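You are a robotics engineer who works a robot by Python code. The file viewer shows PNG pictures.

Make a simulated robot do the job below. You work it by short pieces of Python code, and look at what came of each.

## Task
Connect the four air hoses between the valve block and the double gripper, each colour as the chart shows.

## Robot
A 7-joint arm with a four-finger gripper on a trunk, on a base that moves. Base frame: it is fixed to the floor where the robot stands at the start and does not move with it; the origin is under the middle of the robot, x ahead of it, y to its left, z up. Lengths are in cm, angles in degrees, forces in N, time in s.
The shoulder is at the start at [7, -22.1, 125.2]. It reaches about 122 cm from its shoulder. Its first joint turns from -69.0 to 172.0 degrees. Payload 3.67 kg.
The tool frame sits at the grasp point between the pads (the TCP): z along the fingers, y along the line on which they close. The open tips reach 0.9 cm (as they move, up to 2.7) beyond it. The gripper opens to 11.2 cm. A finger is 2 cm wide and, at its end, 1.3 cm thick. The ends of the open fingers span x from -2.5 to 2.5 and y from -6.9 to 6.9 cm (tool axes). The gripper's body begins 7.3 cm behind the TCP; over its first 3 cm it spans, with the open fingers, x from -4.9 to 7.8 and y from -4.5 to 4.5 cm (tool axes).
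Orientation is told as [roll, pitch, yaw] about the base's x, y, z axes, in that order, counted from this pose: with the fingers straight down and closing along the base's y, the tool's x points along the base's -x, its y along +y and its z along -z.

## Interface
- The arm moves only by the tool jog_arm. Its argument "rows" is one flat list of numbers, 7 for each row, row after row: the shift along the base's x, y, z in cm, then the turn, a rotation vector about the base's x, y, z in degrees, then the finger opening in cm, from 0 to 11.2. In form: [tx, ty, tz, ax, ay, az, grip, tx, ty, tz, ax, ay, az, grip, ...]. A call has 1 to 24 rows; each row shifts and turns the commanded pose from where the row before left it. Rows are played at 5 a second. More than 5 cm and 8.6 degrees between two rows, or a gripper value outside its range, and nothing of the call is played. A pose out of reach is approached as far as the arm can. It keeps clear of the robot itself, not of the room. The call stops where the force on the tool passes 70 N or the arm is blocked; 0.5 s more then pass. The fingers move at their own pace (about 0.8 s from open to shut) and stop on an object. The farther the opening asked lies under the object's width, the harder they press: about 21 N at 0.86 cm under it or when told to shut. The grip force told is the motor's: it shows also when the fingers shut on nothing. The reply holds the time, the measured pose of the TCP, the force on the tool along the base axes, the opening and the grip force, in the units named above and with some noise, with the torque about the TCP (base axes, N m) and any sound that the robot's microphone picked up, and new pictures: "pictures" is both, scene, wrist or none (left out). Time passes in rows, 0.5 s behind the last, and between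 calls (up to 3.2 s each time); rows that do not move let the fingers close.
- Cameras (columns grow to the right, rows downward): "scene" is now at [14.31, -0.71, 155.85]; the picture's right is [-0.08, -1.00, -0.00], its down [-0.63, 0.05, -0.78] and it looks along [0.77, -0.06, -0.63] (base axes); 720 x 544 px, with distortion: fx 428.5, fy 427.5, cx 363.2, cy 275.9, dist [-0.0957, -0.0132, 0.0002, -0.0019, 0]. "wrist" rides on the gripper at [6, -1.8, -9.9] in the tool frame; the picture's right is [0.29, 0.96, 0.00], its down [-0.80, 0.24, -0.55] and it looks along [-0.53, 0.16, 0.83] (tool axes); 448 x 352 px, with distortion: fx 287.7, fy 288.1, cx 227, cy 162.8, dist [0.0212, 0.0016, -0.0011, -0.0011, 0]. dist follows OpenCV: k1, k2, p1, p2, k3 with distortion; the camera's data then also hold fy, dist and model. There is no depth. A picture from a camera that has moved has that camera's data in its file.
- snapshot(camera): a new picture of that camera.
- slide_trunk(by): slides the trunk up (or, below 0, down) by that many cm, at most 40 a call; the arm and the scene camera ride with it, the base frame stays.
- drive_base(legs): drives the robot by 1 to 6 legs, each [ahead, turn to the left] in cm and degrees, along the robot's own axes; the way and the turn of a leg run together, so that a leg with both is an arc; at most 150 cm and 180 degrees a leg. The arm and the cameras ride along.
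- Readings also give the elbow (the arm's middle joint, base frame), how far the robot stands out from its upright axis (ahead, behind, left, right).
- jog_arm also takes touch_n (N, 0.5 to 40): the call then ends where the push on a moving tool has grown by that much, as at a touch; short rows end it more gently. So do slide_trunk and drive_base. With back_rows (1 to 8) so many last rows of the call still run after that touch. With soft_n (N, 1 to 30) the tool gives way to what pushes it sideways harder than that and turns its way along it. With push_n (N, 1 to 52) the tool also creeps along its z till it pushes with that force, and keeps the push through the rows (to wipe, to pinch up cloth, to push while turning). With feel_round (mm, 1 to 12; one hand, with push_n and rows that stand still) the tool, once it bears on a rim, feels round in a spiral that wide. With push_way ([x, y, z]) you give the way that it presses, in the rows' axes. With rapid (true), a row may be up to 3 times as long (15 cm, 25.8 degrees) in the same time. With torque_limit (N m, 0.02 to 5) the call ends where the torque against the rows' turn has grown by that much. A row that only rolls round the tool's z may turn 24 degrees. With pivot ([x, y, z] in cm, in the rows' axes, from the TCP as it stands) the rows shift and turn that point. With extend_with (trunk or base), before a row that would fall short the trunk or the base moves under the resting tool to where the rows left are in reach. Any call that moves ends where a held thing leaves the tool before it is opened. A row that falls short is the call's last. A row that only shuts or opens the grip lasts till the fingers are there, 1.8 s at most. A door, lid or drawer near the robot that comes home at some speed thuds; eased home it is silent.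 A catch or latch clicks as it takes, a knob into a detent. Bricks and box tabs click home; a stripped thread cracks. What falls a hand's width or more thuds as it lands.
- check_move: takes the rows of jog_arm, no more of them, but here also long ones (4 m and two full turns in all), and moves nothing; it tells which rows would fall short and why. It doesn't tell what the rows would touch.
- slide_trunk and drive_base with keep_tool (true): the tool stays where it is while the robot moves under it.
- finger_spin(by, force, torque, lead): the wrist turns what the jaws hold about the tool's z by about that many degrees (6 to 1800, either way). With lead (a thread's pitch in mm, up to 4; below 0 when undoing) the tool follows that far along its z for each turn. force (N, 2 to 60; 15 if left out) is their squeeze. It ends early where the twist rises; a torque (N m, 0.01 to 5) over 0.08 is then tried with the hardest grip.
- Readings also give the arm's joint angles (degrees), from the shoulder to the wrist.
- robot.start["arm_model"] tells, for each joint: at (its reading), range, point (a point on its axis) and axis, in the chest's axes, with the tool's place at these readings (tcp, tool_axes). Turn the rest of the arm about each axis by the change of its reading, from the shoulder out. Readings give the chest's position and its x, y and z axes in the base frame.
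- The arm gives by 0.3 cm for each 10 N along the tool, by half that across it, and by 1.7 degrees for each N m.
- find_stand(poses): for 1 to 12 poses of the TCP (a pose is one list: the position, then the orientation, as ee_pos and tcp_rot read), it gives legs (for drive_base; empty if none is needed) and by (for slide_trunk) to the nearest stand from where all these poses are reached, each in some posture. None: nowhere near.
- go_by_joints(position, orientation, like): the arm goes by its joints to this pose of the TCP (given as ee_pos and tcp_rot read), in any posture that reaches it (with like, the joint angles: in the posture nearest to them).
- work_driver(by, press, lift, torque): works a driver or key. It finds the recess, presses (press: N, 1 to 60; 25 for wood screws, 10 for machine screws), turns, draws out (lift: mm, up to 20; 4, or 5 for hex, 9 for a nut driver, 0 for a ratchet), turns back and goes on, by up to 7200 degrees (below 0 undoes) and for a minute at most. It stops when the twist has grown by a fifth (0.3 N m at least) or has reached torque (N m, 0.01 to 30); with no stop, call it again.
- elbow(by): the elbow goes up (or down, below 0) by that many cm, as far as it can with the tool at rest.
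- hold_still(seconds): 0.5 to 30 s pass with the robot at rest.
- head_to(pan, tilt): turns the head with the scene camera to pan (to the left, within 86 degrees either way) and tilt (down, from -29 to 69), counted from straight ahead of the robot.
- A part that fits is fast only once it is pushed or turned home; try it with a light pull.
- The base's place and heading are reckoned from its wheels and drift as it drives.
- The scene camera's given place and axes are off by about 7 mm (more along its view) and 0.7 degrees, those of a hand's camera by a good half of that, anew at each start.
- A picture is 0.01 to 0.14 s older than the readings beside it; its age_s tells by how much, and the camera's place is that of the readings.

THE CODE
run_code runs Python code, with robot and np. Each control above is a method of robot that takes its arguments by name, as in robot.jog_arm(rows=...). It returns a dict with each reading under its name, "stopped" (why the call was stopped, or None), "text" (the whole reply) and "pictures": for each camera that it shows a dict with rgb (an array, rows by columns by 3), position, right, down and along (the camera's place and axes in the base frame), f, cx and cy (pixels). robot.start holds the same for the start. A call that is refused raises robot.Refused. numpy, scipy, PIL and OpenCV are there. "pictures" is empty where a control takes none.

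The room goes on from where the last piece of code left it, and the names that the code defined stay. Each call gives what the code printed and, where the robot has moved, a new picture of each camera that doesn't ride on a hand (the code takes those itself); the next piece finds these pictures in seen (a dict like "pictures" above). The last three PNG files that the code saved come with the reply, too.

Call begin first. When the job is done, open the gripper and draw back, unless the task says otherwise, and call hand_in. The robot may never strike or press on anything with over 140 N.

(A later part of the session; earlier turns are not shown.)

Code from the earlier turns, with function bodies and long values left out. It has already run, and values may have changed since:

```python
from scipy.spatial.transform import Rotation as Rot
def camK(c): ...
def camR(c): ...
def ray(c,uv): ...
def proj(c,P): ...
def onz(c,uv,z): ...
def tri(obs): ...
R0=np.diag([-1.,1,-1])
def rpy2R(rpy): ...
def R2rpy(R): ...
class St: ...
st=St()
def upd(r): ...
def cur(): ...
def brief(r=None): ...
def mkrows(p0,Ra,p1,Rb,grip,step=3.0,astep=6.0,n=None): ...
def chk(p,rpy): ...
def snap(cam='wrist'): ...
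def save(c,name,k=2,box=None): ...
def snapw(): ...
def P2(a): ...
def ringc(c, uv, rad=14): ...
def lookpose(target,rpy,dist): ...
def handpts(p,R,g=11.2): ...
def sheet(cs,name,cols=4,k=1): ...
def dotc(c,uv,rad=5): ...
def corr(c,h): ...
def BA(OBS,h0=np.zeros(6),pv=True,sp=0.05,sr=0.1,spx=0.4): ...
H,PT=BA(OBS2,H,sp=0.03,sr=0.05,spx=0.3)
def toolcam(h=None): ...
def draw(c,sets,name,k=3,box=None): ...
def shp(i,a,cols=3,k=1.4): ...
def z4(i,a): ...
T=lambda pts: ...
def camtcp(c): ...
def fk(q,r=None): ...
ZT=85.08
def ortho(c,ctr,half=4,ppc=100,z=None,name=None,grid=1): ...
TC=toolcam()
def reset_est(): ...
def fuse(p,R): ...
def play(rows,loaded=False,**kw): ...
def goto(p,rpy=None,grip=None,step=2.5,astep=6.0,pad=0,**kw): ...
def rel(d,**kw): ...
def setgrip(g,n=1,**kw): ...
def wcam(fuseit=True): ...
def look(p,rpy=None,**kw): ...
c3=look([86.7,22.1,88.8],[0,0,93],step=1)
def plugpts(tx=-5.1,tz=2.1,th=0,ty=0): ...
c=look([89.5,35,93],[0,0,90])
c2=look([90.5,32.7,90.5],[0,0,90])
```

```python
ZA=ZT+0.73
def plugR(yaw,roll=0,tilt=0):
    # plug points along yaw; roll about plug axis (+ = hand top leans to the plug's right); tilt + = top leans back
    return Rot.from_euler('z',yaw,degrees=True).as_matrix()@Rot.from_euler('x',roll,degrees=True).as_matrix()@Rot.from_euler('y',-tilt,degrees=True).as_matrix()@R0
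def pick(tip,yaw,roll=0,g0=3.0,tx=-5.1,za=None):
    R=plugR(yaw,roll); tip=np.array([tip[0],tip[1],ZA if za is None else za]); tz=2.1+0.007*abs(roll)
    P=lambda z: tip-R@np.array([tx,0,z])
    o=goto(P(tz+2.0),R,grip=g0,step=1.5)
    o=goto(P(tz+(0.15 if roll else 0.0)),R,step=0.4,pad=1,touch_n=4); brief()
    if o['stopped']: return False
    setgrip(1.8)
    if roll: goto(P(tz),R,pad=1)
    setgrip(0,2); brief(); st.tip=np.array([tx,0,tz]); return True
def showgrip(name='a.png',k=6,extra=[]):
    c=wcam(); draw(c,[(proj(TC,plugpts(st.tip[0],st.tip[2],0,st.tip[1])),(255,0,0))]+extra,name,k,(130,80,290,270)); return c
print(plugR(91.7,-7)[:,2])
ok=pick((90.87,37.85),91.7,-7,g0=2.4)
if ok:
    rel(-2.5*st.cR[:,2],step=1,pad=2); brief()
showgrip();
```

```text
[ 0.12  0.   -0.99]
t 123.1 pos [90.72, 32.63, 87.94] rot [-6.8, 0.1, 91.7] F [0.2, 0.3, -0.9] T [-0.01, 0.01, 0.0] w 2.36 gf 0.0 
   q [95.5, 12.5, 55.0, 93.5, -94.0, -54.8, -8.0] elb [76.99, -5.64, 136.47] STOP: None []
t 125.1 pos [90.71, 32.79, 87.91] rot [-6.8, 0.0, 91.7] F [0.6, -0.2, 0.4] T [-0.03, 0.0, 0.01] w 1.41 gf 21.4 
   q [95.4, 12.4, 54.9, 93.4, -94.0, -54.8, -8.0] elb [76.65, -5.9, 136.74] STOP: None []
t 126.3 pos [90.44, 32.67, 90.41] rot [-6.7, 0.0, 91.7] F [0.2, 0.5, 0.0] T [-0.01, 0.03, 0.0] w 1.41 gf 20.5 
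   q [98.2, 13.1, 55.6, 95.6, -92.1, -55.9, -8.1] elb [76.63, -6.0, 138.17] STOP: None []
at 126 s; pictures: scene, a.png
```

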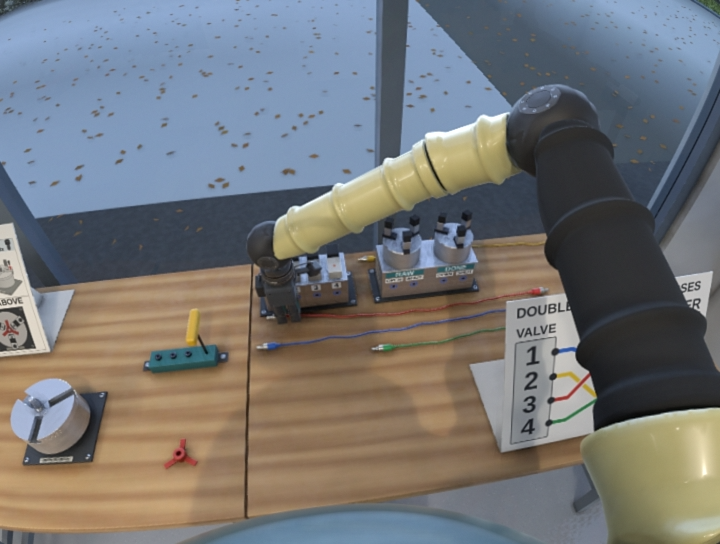

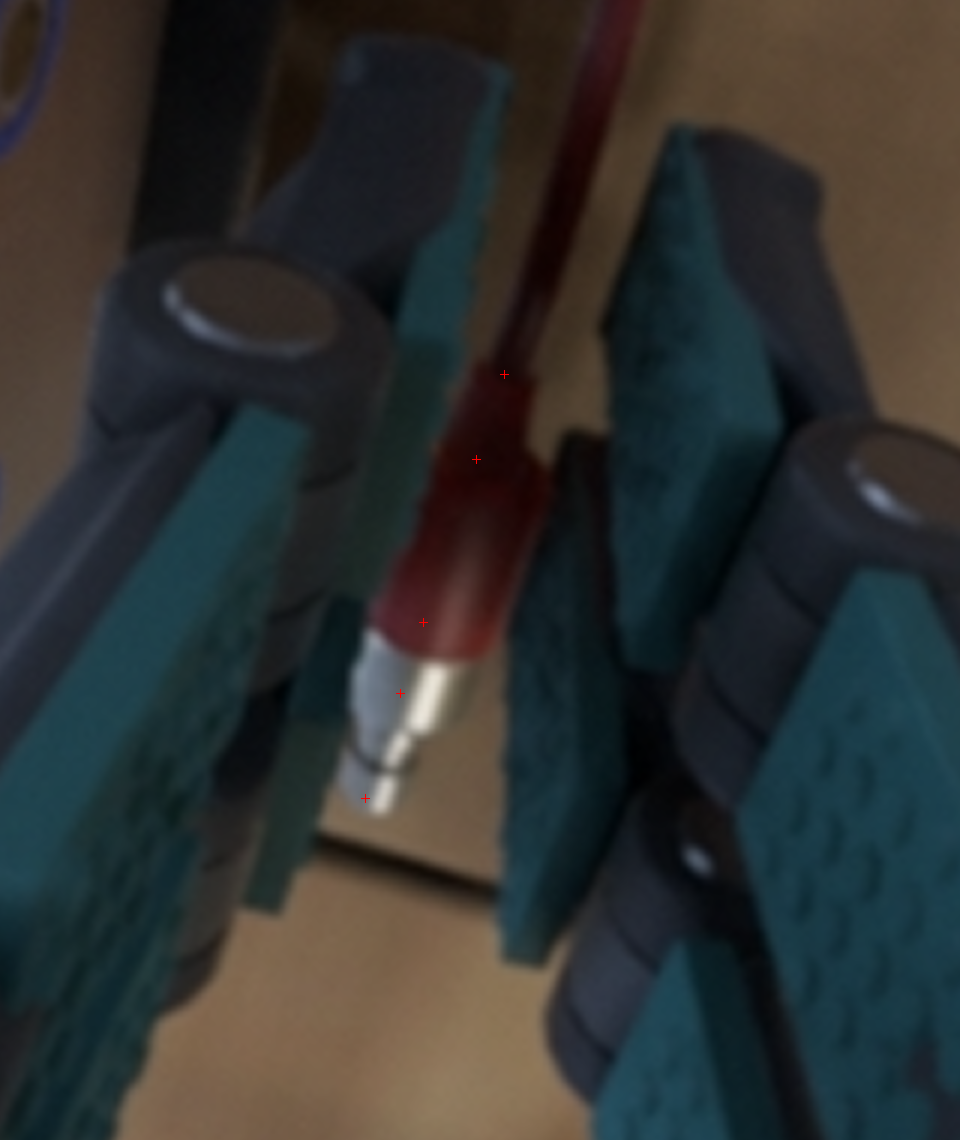

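```python
YAW=2.05; NX=np.array([np.cos(np.radians(YAW)),np.sin(np.radians(YAW)),0]); NY=np.array([-NX[1],NX[0],0]); NZ=np.array([0,0,1.])
def tipto(P,R,**kw): return goto(np.array(P)-R@st.tip,R,**kw)
def tipnow(): return st.cp+st.cR@st.tip
def circ(P,r,n=12): return [P+r*(np.cos(a)*NY+np.sin(a)*NZ) for a in np.arange(n)*2*np.pi/n]
def showport(k,name='a.png',kk=6):
    c=wcam(); P=PT[k]
    draw(c,[(proj(TC,plugpts(st.tip[0],st.tip[2],0,st.tip[1])),(255,0,0)),(proj(c,[P]+circ(P,0.72)),(0,255,0))],name,kk,(130,130,270,290))
    d=tipnow()-P; print('tip rel port',np.array([d@NX,d@NY,d@NZ])); return c
goto([86,32,93],plugR(80),step=1.5)
tipto(PT['v3']-3.5*NX+[0,0,1],plugR(YAW),step=1.5,astep=5)
tipto(PT['v3']-2.0*NX,plugR(YAW),step=0.7,pad=2); brief()
c=showport('v3'); save(c,'b.png')
```

```text
t 133.0 pos [87.83, 26.04, 91.71] rot [0.1, 0.0, 2.2] F [0.5, 0.4, 1.0] T [0.0, -0.01, 0.0] w 1.41 gf 20.6 
   q [100.5, 19.6, 53.6, 100.3, -84.9, -56.1, 74.6] elb [75.41, -12.27, 140.23] STOP: None []
tip rel port [-1.98  0.01  0.01]
at 133 s; pictures: scene, a.png, b.png
```

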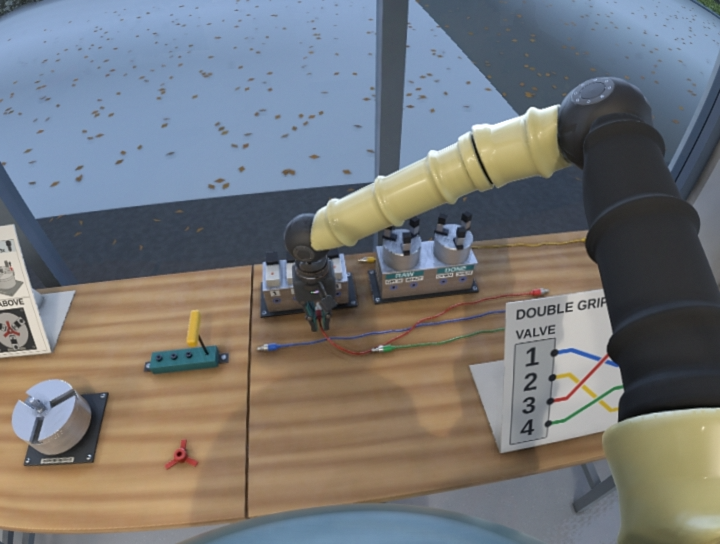

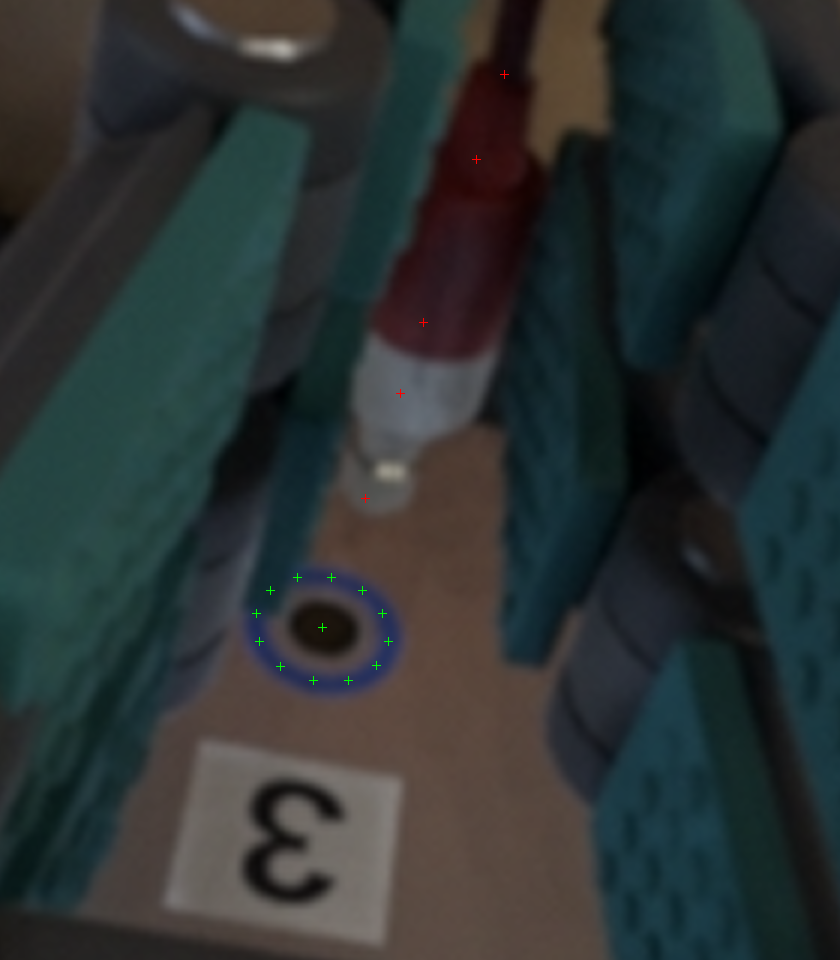

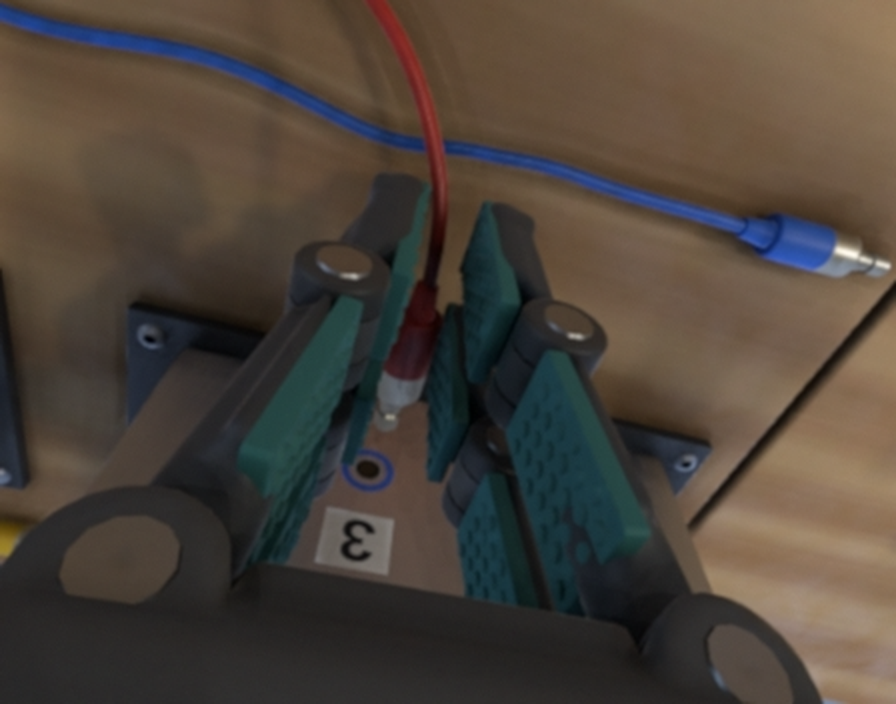

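```python
st.tip=st.tip+[0.03,0.06,0]
tipto(PT['v3']-0.4*NX,plugR(YAW),step=0.5,pad=2); c=showport('v3','a.png')
o=tipto(PT['v3']+1.0*NX,plugR(YAW),step=0.12,touch_n=4); brief()
c=showport('v3','b.png')
```

```text
tip rel port [-0.39 -0.02  0.02]
STOPPED stopped in row 10: the force on the tool changed by as much as was asked; the commanded pose now lies on the row's line, as far along as the tool got
t 137.0 pos [90.34, 25.87, 91.71] rot [0.1, -0.1, 2.2] F [0.0, -1.7, 0.8] T [0.0, 0.0, 0.03] w 1.41 gf 20.7 
   q [100.3, 19.1, 54.1, 96.9, -82.9, -56.7, 71.3] elb [75.39, -11.93, 139.76] STOP: stopped in row 10: the force on the tool changed by as much as was asked; the commanded pose now lies on the row's line, as far along as the tool got []
tip rel port [ 0.52 -0.03 -0.05]
at 137 s; pictures: scene, a.png, b.png
```

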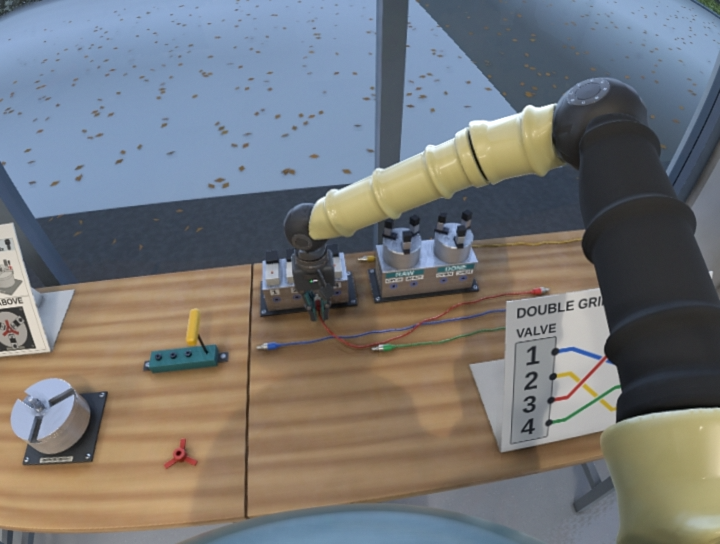

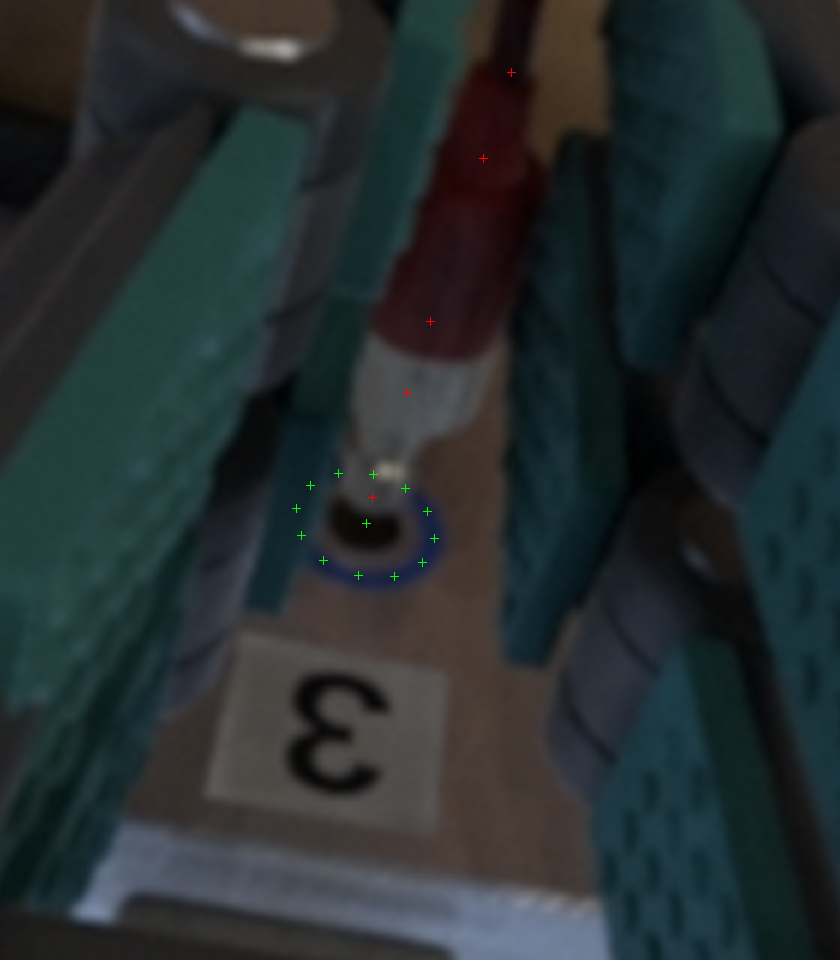

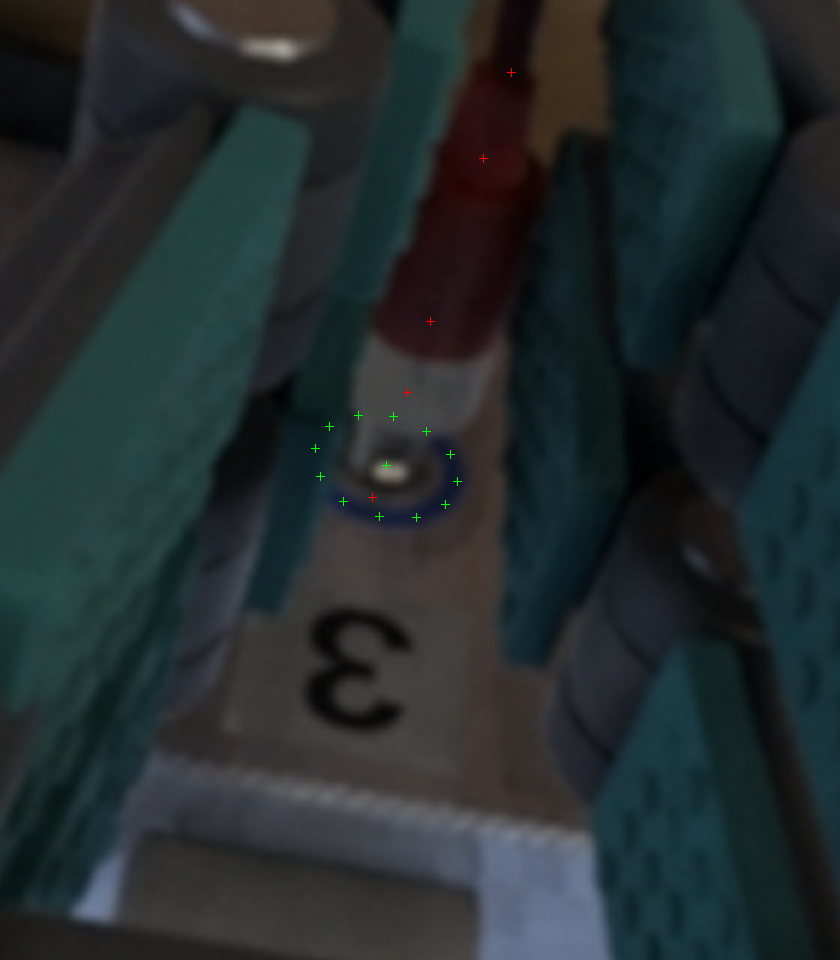

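```python
def pushsteps(k,n,d=0.15,fmax=22,sgn=1):
    for i in range(n):
        o=play([list(sgn*d*NX)+[0,0,0,st.grip]]+[[0,0,0,0,0,0,st.grip]]*2,loaded=True)
        F=np.array(o['force']); p,R=cur(); dd=p+R@st.tip-PT[k]; dc=tipnow()-PT[k]
        print('cmd %.2f meas %.2f'%(dc@NX,dd@NX),'F',np.array([F@NX,F@NY,F[2]]),'T',o['ft_torque'],'w',o['gripper_width'])
        if o['stopped'] or abs(F@NX)>fmax or np.linalg.norm(F)>fmax+8: break
    return o
o=pushsteps('v3',10,fmax=18); print(o['text'])
c=showport('v3','b.png')
```

```text
cmd 0.67 meas 0.51 F [-2.94 -1.1   0.2 ] T [-0.05, 0.08, -0.05] w 1.41
cmd 0.82 meas 0.57 F [-4.96 -1.62  1.7 ] T [-0.07, 0.04, -0.07] w 1.41
cmd 0.97 meas 0.75 F [-3.77 -1.77 -0.3 ] T [-0.03, 0.03, -0.04] w 1.41
cmd 1.12 meas 0.93 F [-4.86 -1.53  1.3 ] T [-0.04, 0.06, -0.06] w 1.41
cmd 1.27 meas 1.00 F [-7.28 -2.14  1.  ] T [-0.04, 0.11, -0.05] w 1.41
cmd 1.42 meas 0.97 F [-9.59 -2.26  1.2 ] T [-0.04, 0.17, -0.07] w 1.41
DEVIATION [-0.63  0.15  0.15]
cmd 1.57 meas 0.94 F [-12.68  -2.05   1.3 ] T [-0.06, 0.23, -0.05] w 1.41
DEVIATION [-0.75  0.14  0.16]
cmd 1.72 meas 0.96 F [-14.46  -1.28   1.4 ] T [-0.06, 0.26, -0.06] w 1.41
cmd 1.87 meas 1.37 F [-12.48  -2.05   2.  ] T [-0.04, 0.22, -0.07] w 1.41
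  >> heard: snap
cmd 2.02 meas 1.45 F [-11.74  -0.88   1.8 ] T [-0.06, 0.18, -0.08] w 1.41
clock: 144.1
ee_pos: [91.3, 25.99, 91.71]
tcp_rot: [-0.2, 0.4, 2.2]
force: [-11.7, -1.3, 1.8]
mean force: [-11.87, -1.54, 1.34]
ft_torque: [-0.06, 0.18, -0.08]
gripper_width: 1.41
grasp_force: 21.0
joint angles: [100.0, 18.5, 54.1, 94.9, -81.3, -57.3, 69.5]
elbow: [75.57, -11.26, 139.46]
joints allow a turn about the tool's z of: [160.0, -240.0]
trunk travel left (down, up): [-77.7, 6.3]
robot x, y, heading: [17.98, 23.75, 1.2]
stands out: [79.4, 28.0, 30.0, 45.0]
chest position: [17.98, 23.45, 133.02]
chest axes: [[0.9999, 0.0164, 0.0007], [-0.0164, 0.9999, 0.0004], [-0.0007, -0.0004, 1.0]]
head pan, tilt: [-8.1, 47.1]
heard: snap
tip rel port [ 1.85  0.01 -0.02]
at 144 s; pictures: scene, b.png
```

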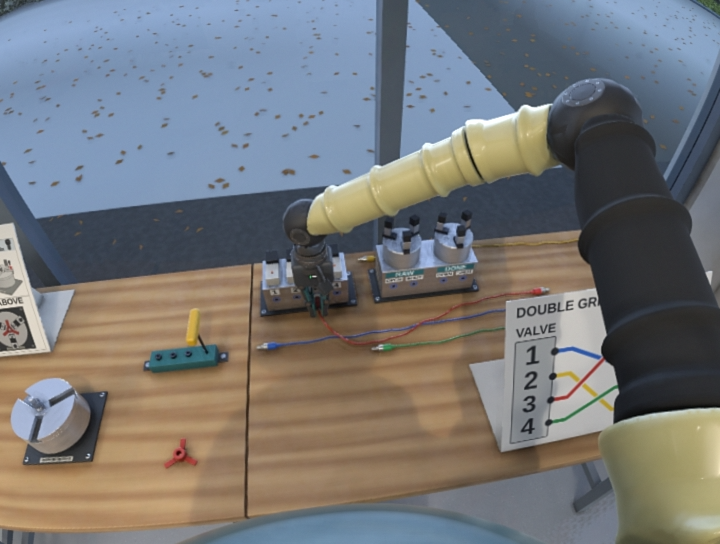

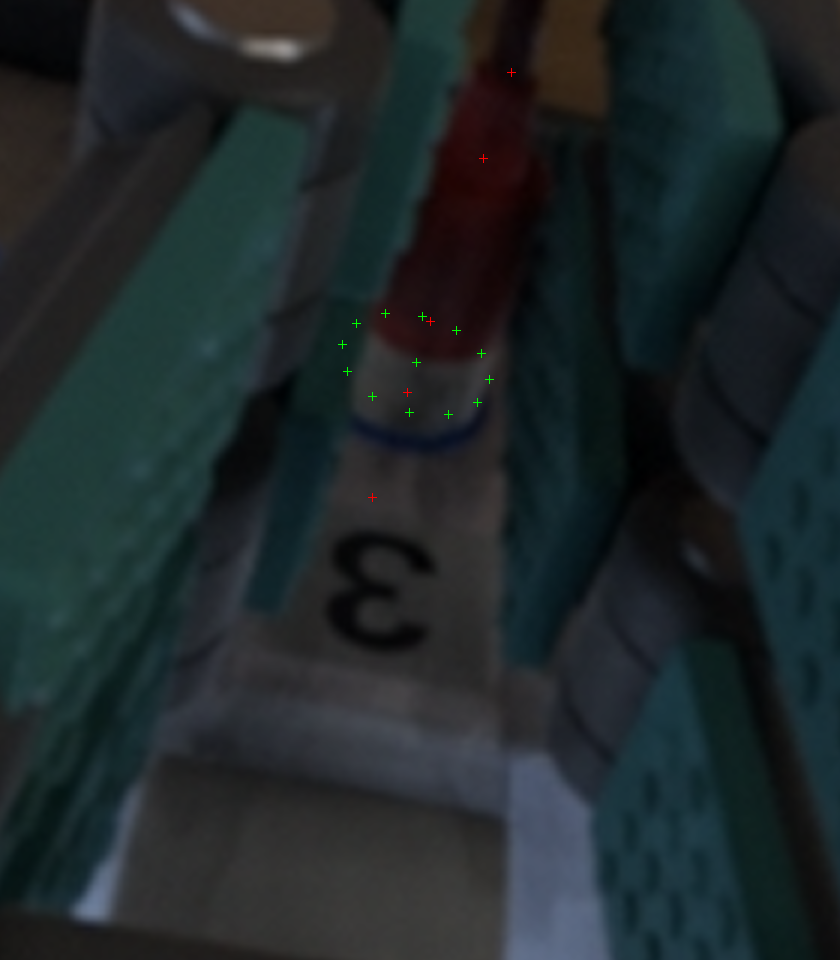

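```python
st.cp=st.cp+0.17*NX   # undo filter step taken under load
def wcam(fuseit=True):
    c=snap(); p,R=camtcp(c); loaded=np.linalg.norm(st.r['force'])>2.5
    if fuseit and not loaded and getattr(st,'lastfuse',None) is not st.r and np.linalg.norm(p-st.cp)<0.6: fuse(p,R); st.lastfuse=st.r
    P_,R_=st.cp,st.cR
    if loaded: p2,R2=cur(); P_=(p+p2)/2; R_=R
    d=dict(c); d['position']=P_+R_@TC['position']; d['right'],d['down'],d['along']=(R_@camR(TC).T).T
    d['tcp']=P_.copy(); d['R']=R_.copy(); return d
o=pushsteps('v3',2,fmax=16)
o=play([list(-0.25*NX)+[0,0,0,0]]*3,loaded=True)
o=pushsteps('v3',6,d=0.12,fmax=7,sgn=-1)
c=showport('v3','b.png')
```

```text
cmd 2.17 meas 1.60 F [-14.66  -1.48   1.7 ] T [-0.04, 0.21, -0.02] w 1.41
DEVIATION [-0.7   0.07  0.08]
cmd 2.32 meas 1.61 F [-18.1   -2.35   0.9 ] T [-0.09, 0.28, -0.06] w 1.41
cmd 1.45 meas 1.59 F [ 3.97 -0.94 -0.5 ] T [0.0, -0.05, -0.04] w 1.41
cmd 1.33 meas 1.62 F [ 6.51 -2.73 -0.6 ] T [-0.07, -0.08, -0.09] w 1.41
cmd 1.21 meas 1.61 F [ 9.76 -1.35 -3.8 ] T [-0.01, -0.08, -0.06] w 1.41
tip rel port [ 1.21  0.01 -0.02]
at 148 s; pictures: scene, b.png
```

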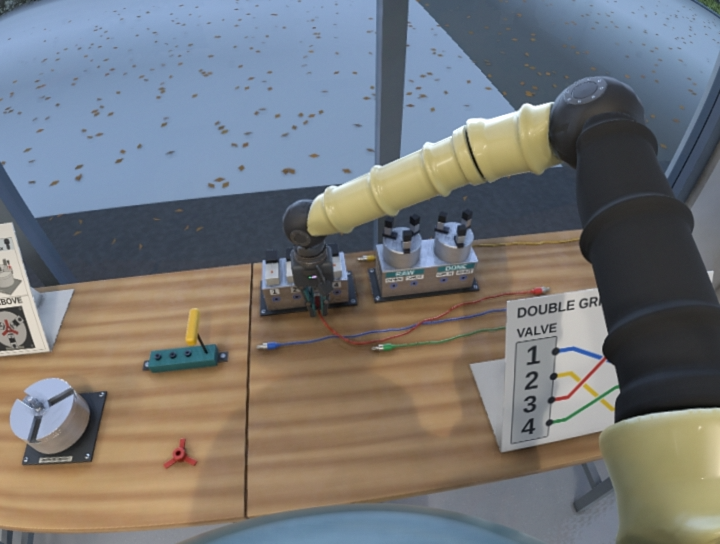

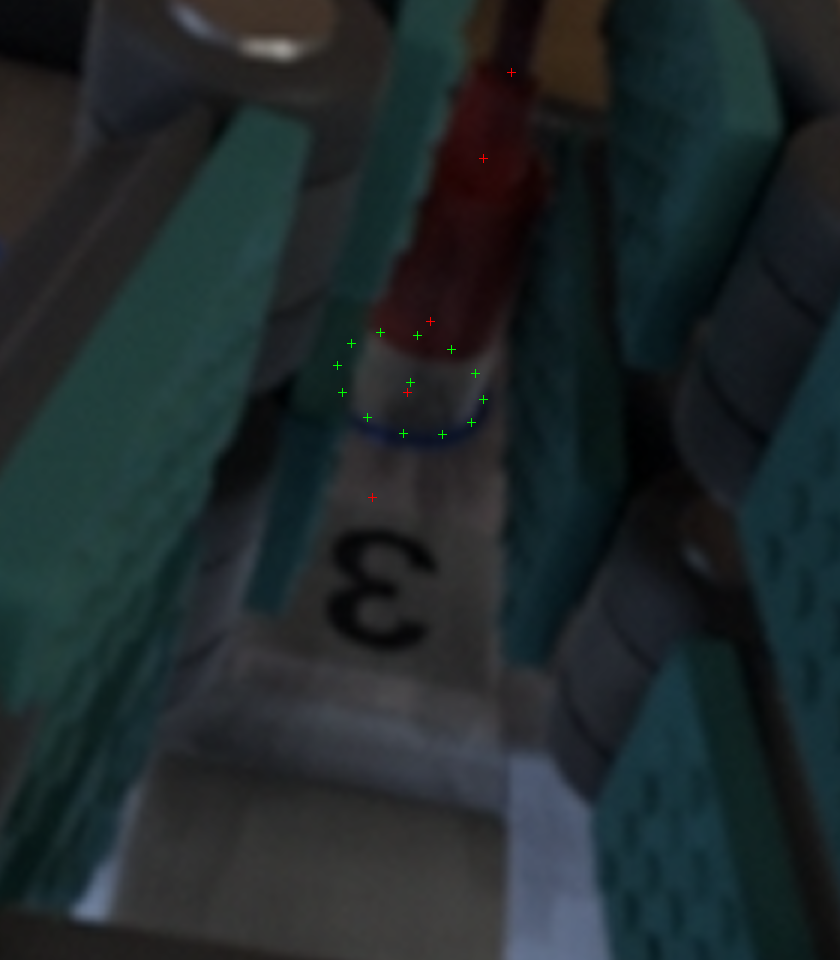

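```python
def release(k,back=0.38):
    play([list(back*NX)+[0,0,0,0]]+[[0,0,0,0,0,0,0]]*2,loaded=True); print('F before release',st.r['force'])
    setgrip(2.6,2); goto(st.cp-0.5*NX-5*st.cR[:,2],step=1.2,pad=1); brief()
release('v3')
c0=look(st.cp+[-3,0,1],plugR(YAW),grip=7); save(c0,'c.png')
goto([84,33,98],plugR(60))
c=look([84.7,37,93],plugR(93),grip=3.4); c2=look([84.7,35,90.5],plugR(93)); brief()
sheet([ortho(c,(84.7,37.5)),ortho(c2,(84.7,37.5))],'a.png',2); sheet([c,c2],'b.png',2,2)
```

```text
F before release [-0.4, -1.7, -1.5]
t 151.7 pos [90.83, 26.08, 96.9] rot [-0.1, 0.0, 1.9] F [-0.8, -0.6, 0.5] T [0.03, -0.02, 0.0] w 2.56 gf 0.1 
   q [104.0, 19.7, 55.3, 97.8, -79.3, -59.3, 70.1] elb [74.71, -12.24, 143.15] STOP: None []
t 157.7 pos [84.58, 34.94, 90.44] rot [0.1, -0.1, 93.0] F [0.4, -0.1, 0.3] T [-0.02, -0.03, 0.03] w 3.45 gf 0.0 
   q [96.0, 12.4, 58.4, 98.0, -87.8, -59.2, -8.8] elb [77.15, -5.8, 136.94] STOP: None []
at 158 s; pictures: scene, c.png, a.png, b.png
```

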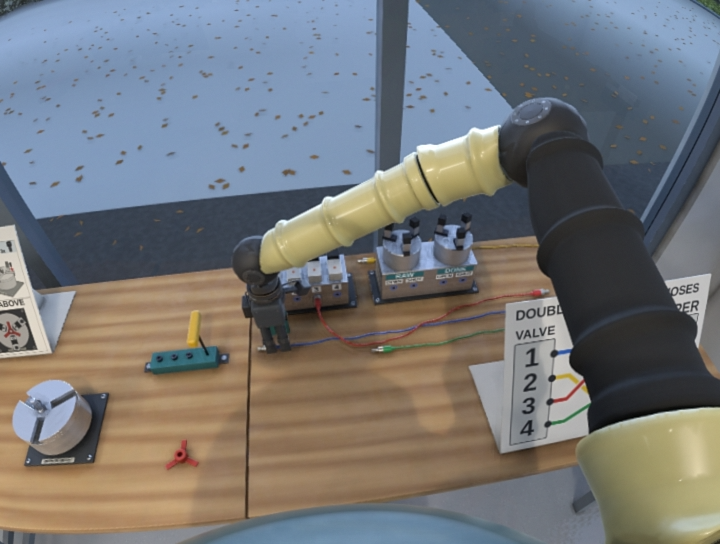

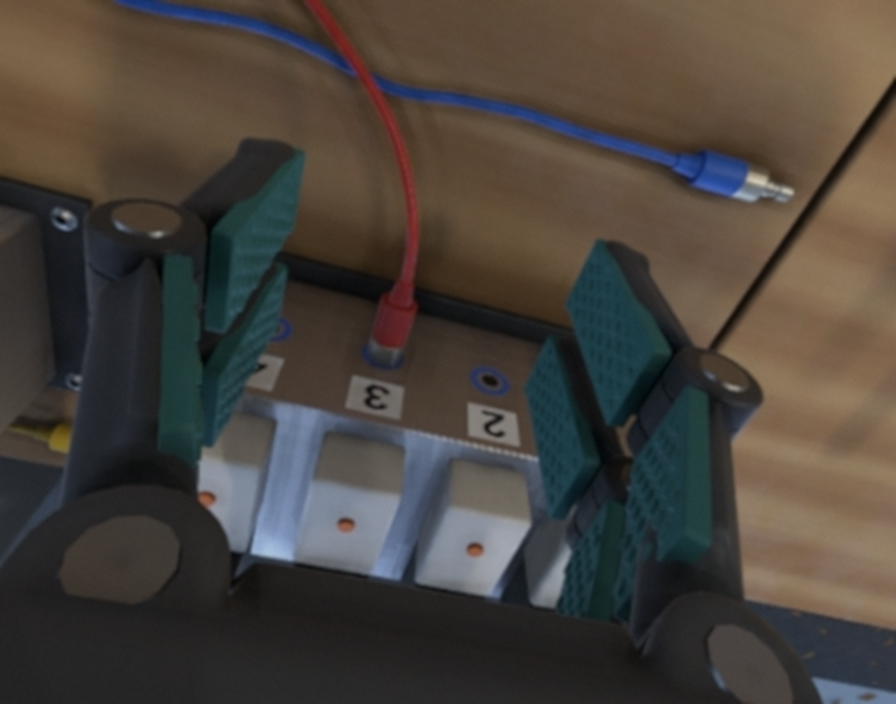

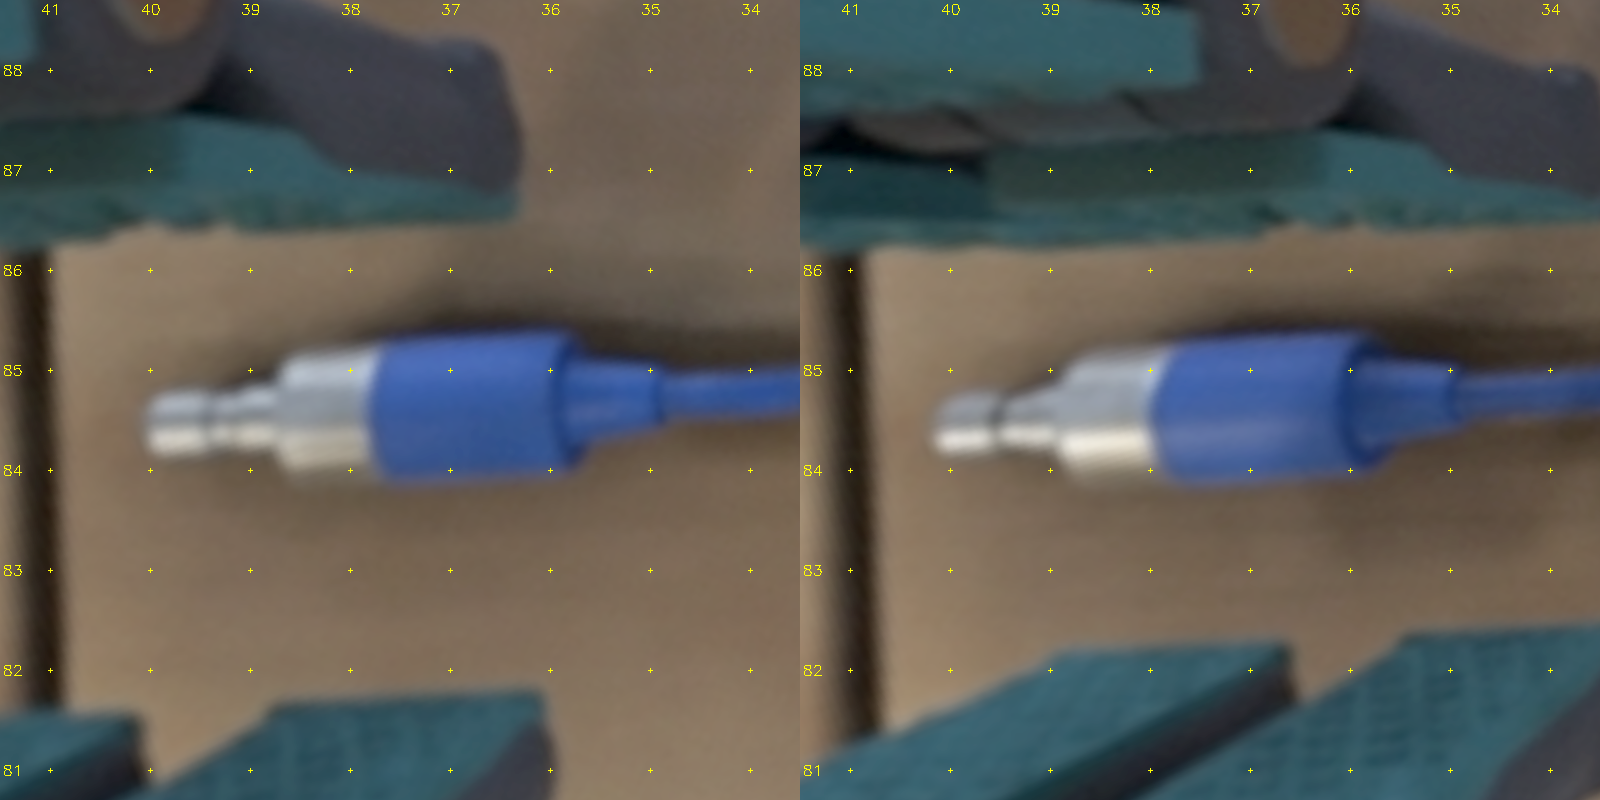

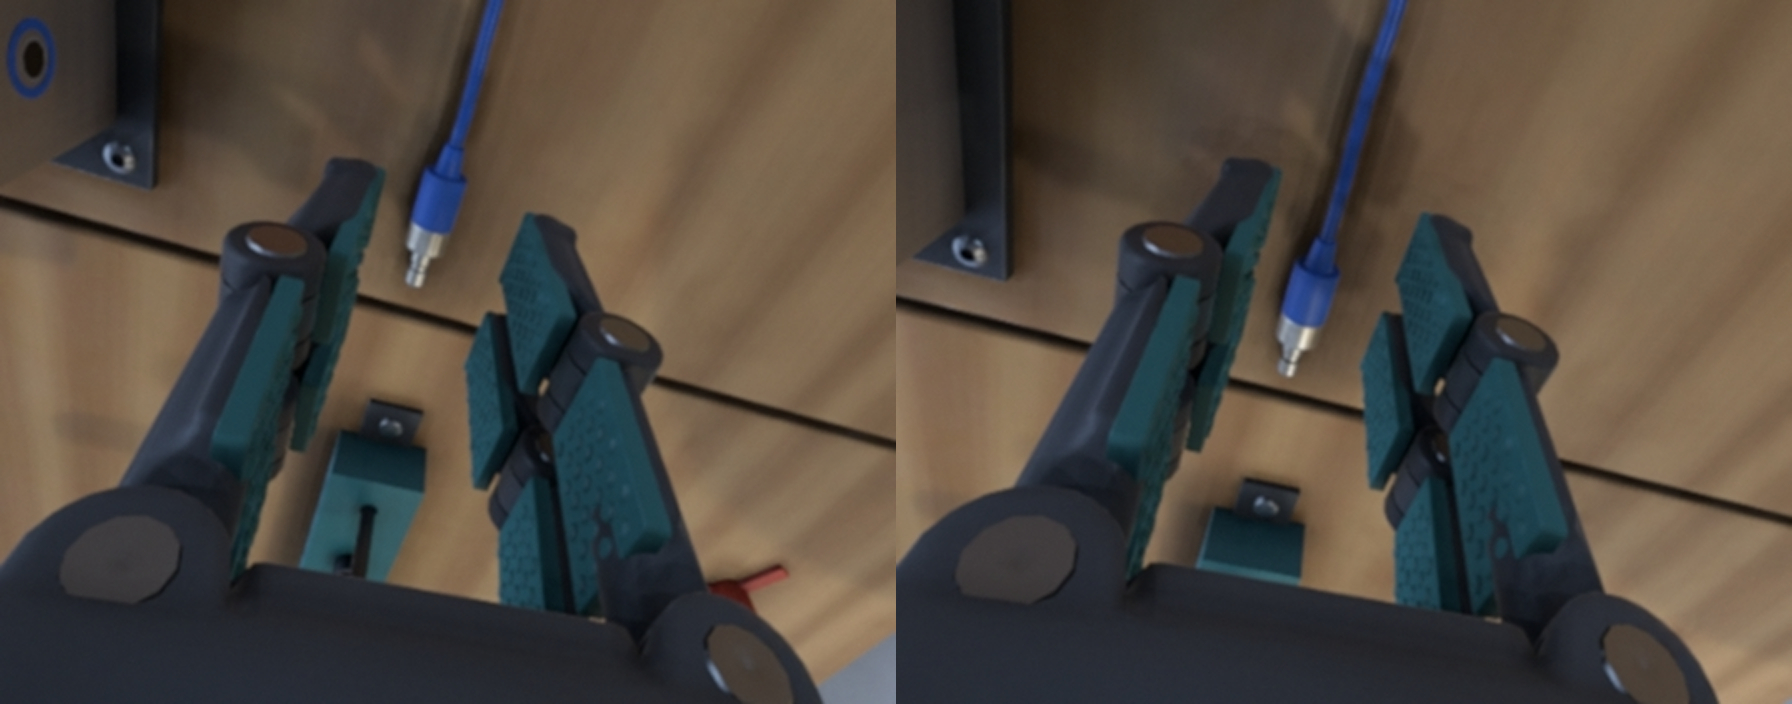

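```python
rel([0,0,8])
c=look([82,11,96],plugR(93),grip=5); c2=look([81.8,9.5,92],plugR(93)); brief()
sheet([ortho(c,(82,12.5),5,80),ortho(c2,(82,12.5),5,80)],'a.png',2); sheet([c,c2],'b.png',2,2)
```

```text
t 162.6 pos [81.74, 9.55, 91.95] rot [0.2, -0.1, 93.0] F [-0.3, -0.8, 0.1] T [-0.02, 0.0, 0.0] w 5.05 gf 0.0 
   q [102.4, 39.1, 50.5, 114.8, -94.4, -57.3, -18.5] elb [67.41, -28.2, 140.46] STOP: None []
at 163 s; pictures: scene, a.png, b.png
```

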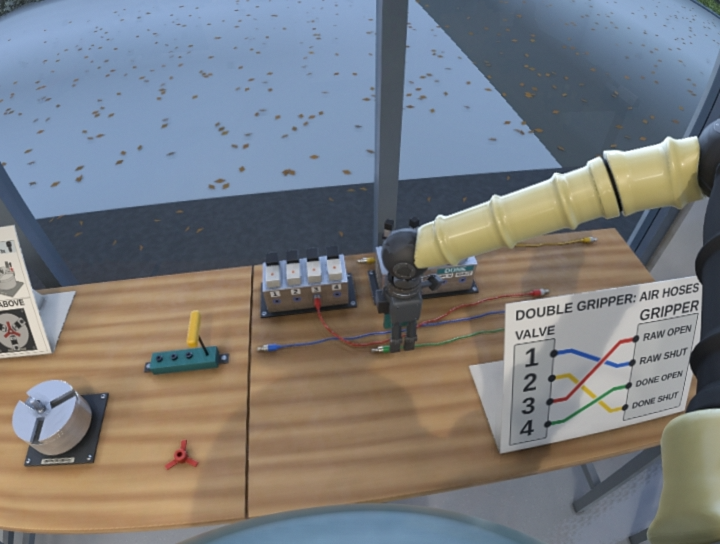

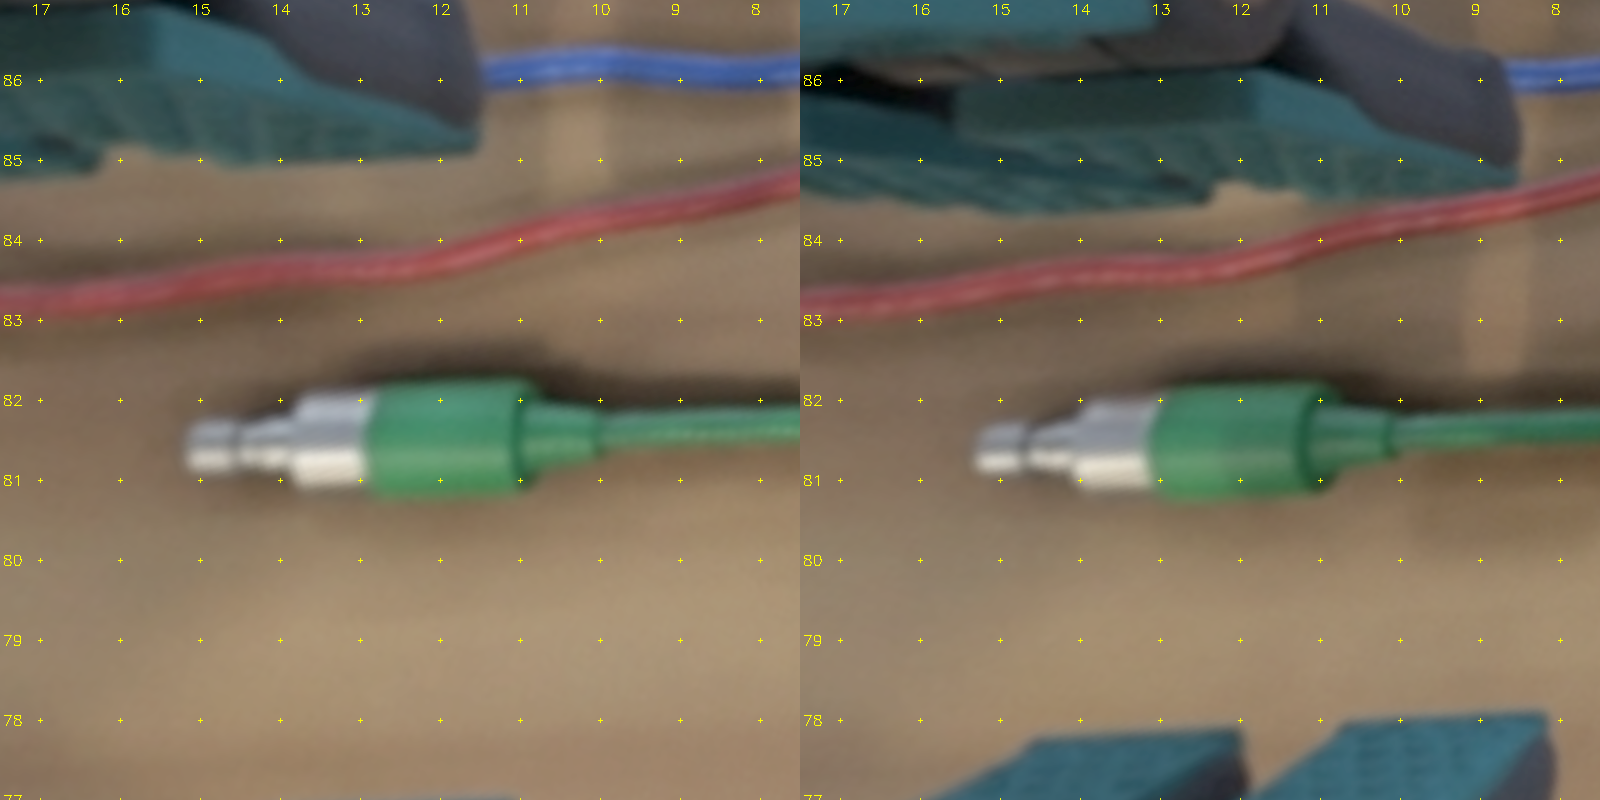

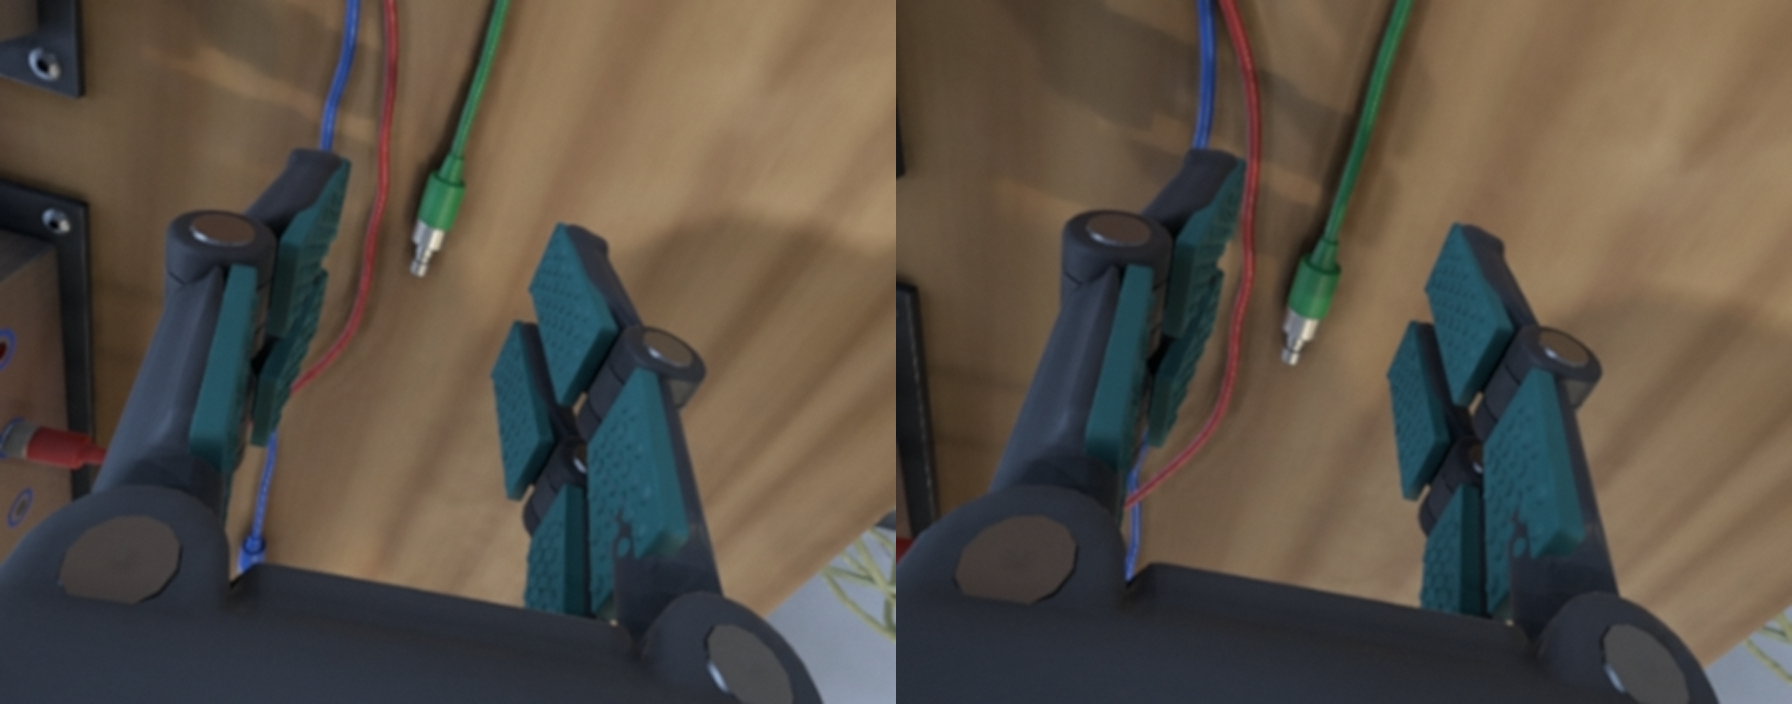

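```python
ok=pick((81.33,15.15),92,0,g0=2.1)
if ok:
    rel([0,0,3],step=1,pad=2); brief()
showgrip();
```

```text
t 164.8 pos [81.56, 10.1, 87.91] rot [-0.5, -0.1, 92.2] F [-0.2, -0.2, -0.3] T [0.0, 0.03, -0.01] w 2.11 gf 0.1 
   q [99.2, 37.3, 49.3, 113.2, -97.9, -54.8, -15.5] elb [68.76, -26.99, 138.22] STOP: None []
t 166.6 pos [81.42, 10.09, 87.92] rot [0.1, -0.1, 92.2] F [-0.9, 0.3, -0.3] T [-0.01, 0.01, 0.0] w 1.37 gf 20.5 
   q [99.2, 37.3, 49.3, 113.0, -97.2, -54.8, -16.1] elb [68.82, -27.03, 138.13] STOP: None []
t 167.7 pos [81.56, 10.1, 91.03] rot [0.1, -0.1, 92.2] F [-0.1, -0.3, -0.7] T [0.01, 0.01, 0.0] w 1.37 gf 20.6 
   q [100.9, 38.3, 50.3, 114.2, -95.6, -56.5, -16.7] elb [68.09, -27.75, 139.79] STOP: None []
at 168 s; pictures: scene, a.png
```

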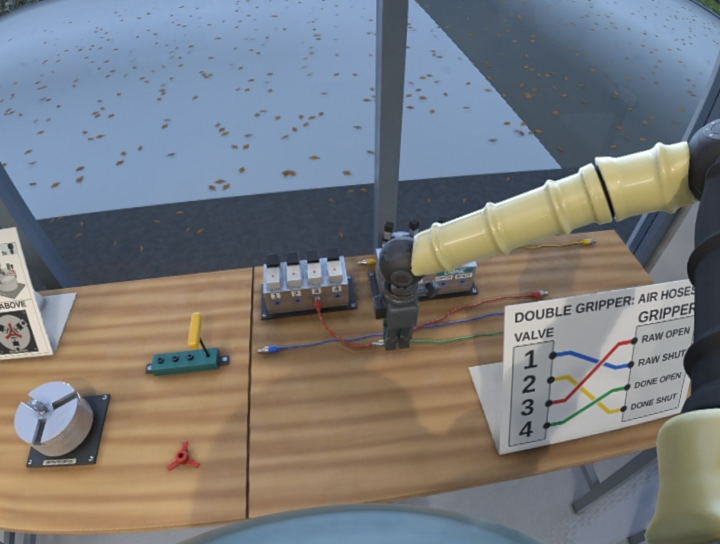

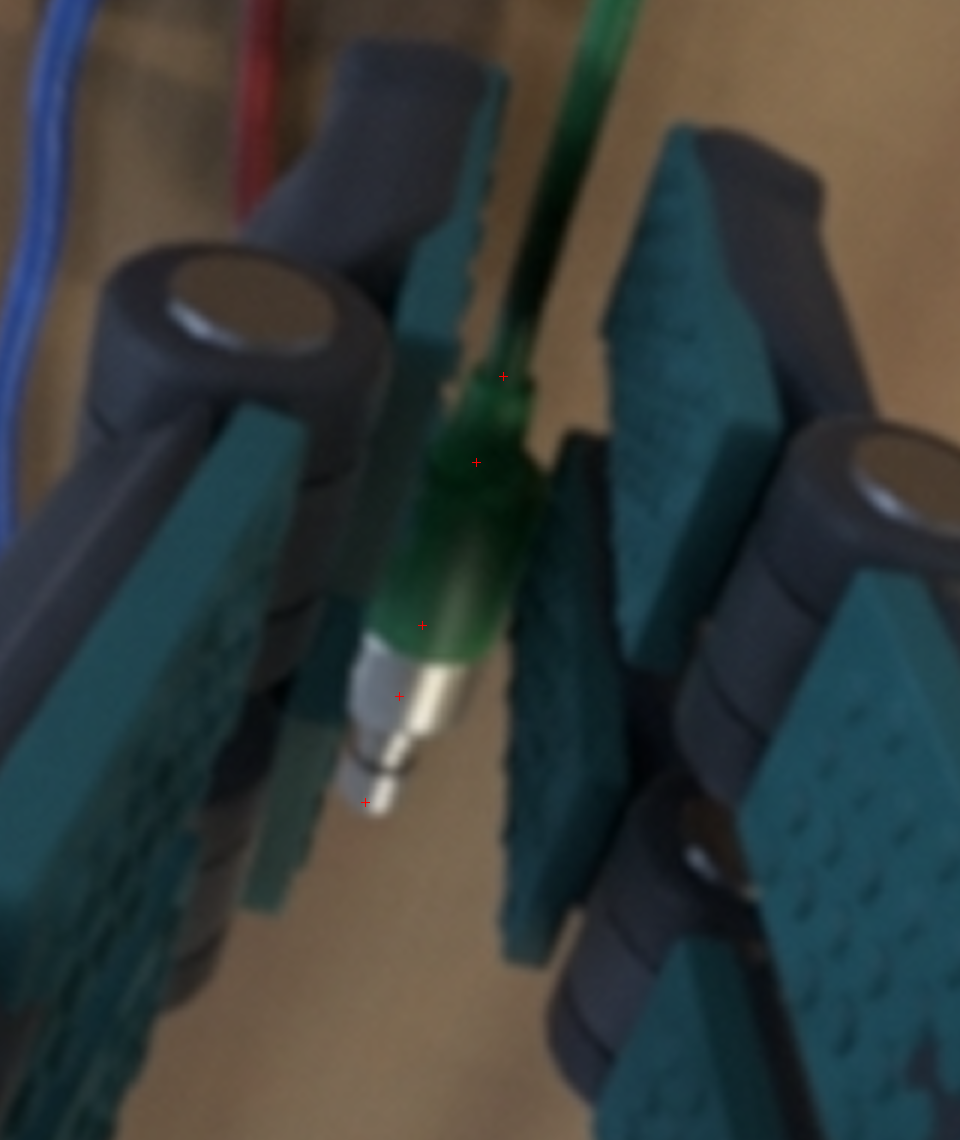

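```python
st.tip=st.tip+[0.03,0.05,0]
goto([83,18,95],plugR(70),step=1.5)
tipto(PT['v4']-2.5*NX+[0,0,2],plugR(YAW),step=1.5,astep=5)
tipto(PT['v4']-1.5*NX,plugR(YAW),step=0.7,pad=2); brief()
c=showport('v4'); save(c,'b.png')
```

```text
t 175.5 pos [88.51, 21.21, 91.73] rot [-0.3, 0.1, 2.1] F [-1.1, -0.6, -0.5] T [-0.01, 0.0, 0.01] w 1.37 gf 21.1 
   q [98.7, 25.5, 56.2, 101.7, -87.8, -59.3, 72.0] elb [73.8, -17.25, 138.21] STOP: None []
tip rel port [-1.51 -0.02  0.03]
at 176 s; pictures: scene, a.png, b.png
```

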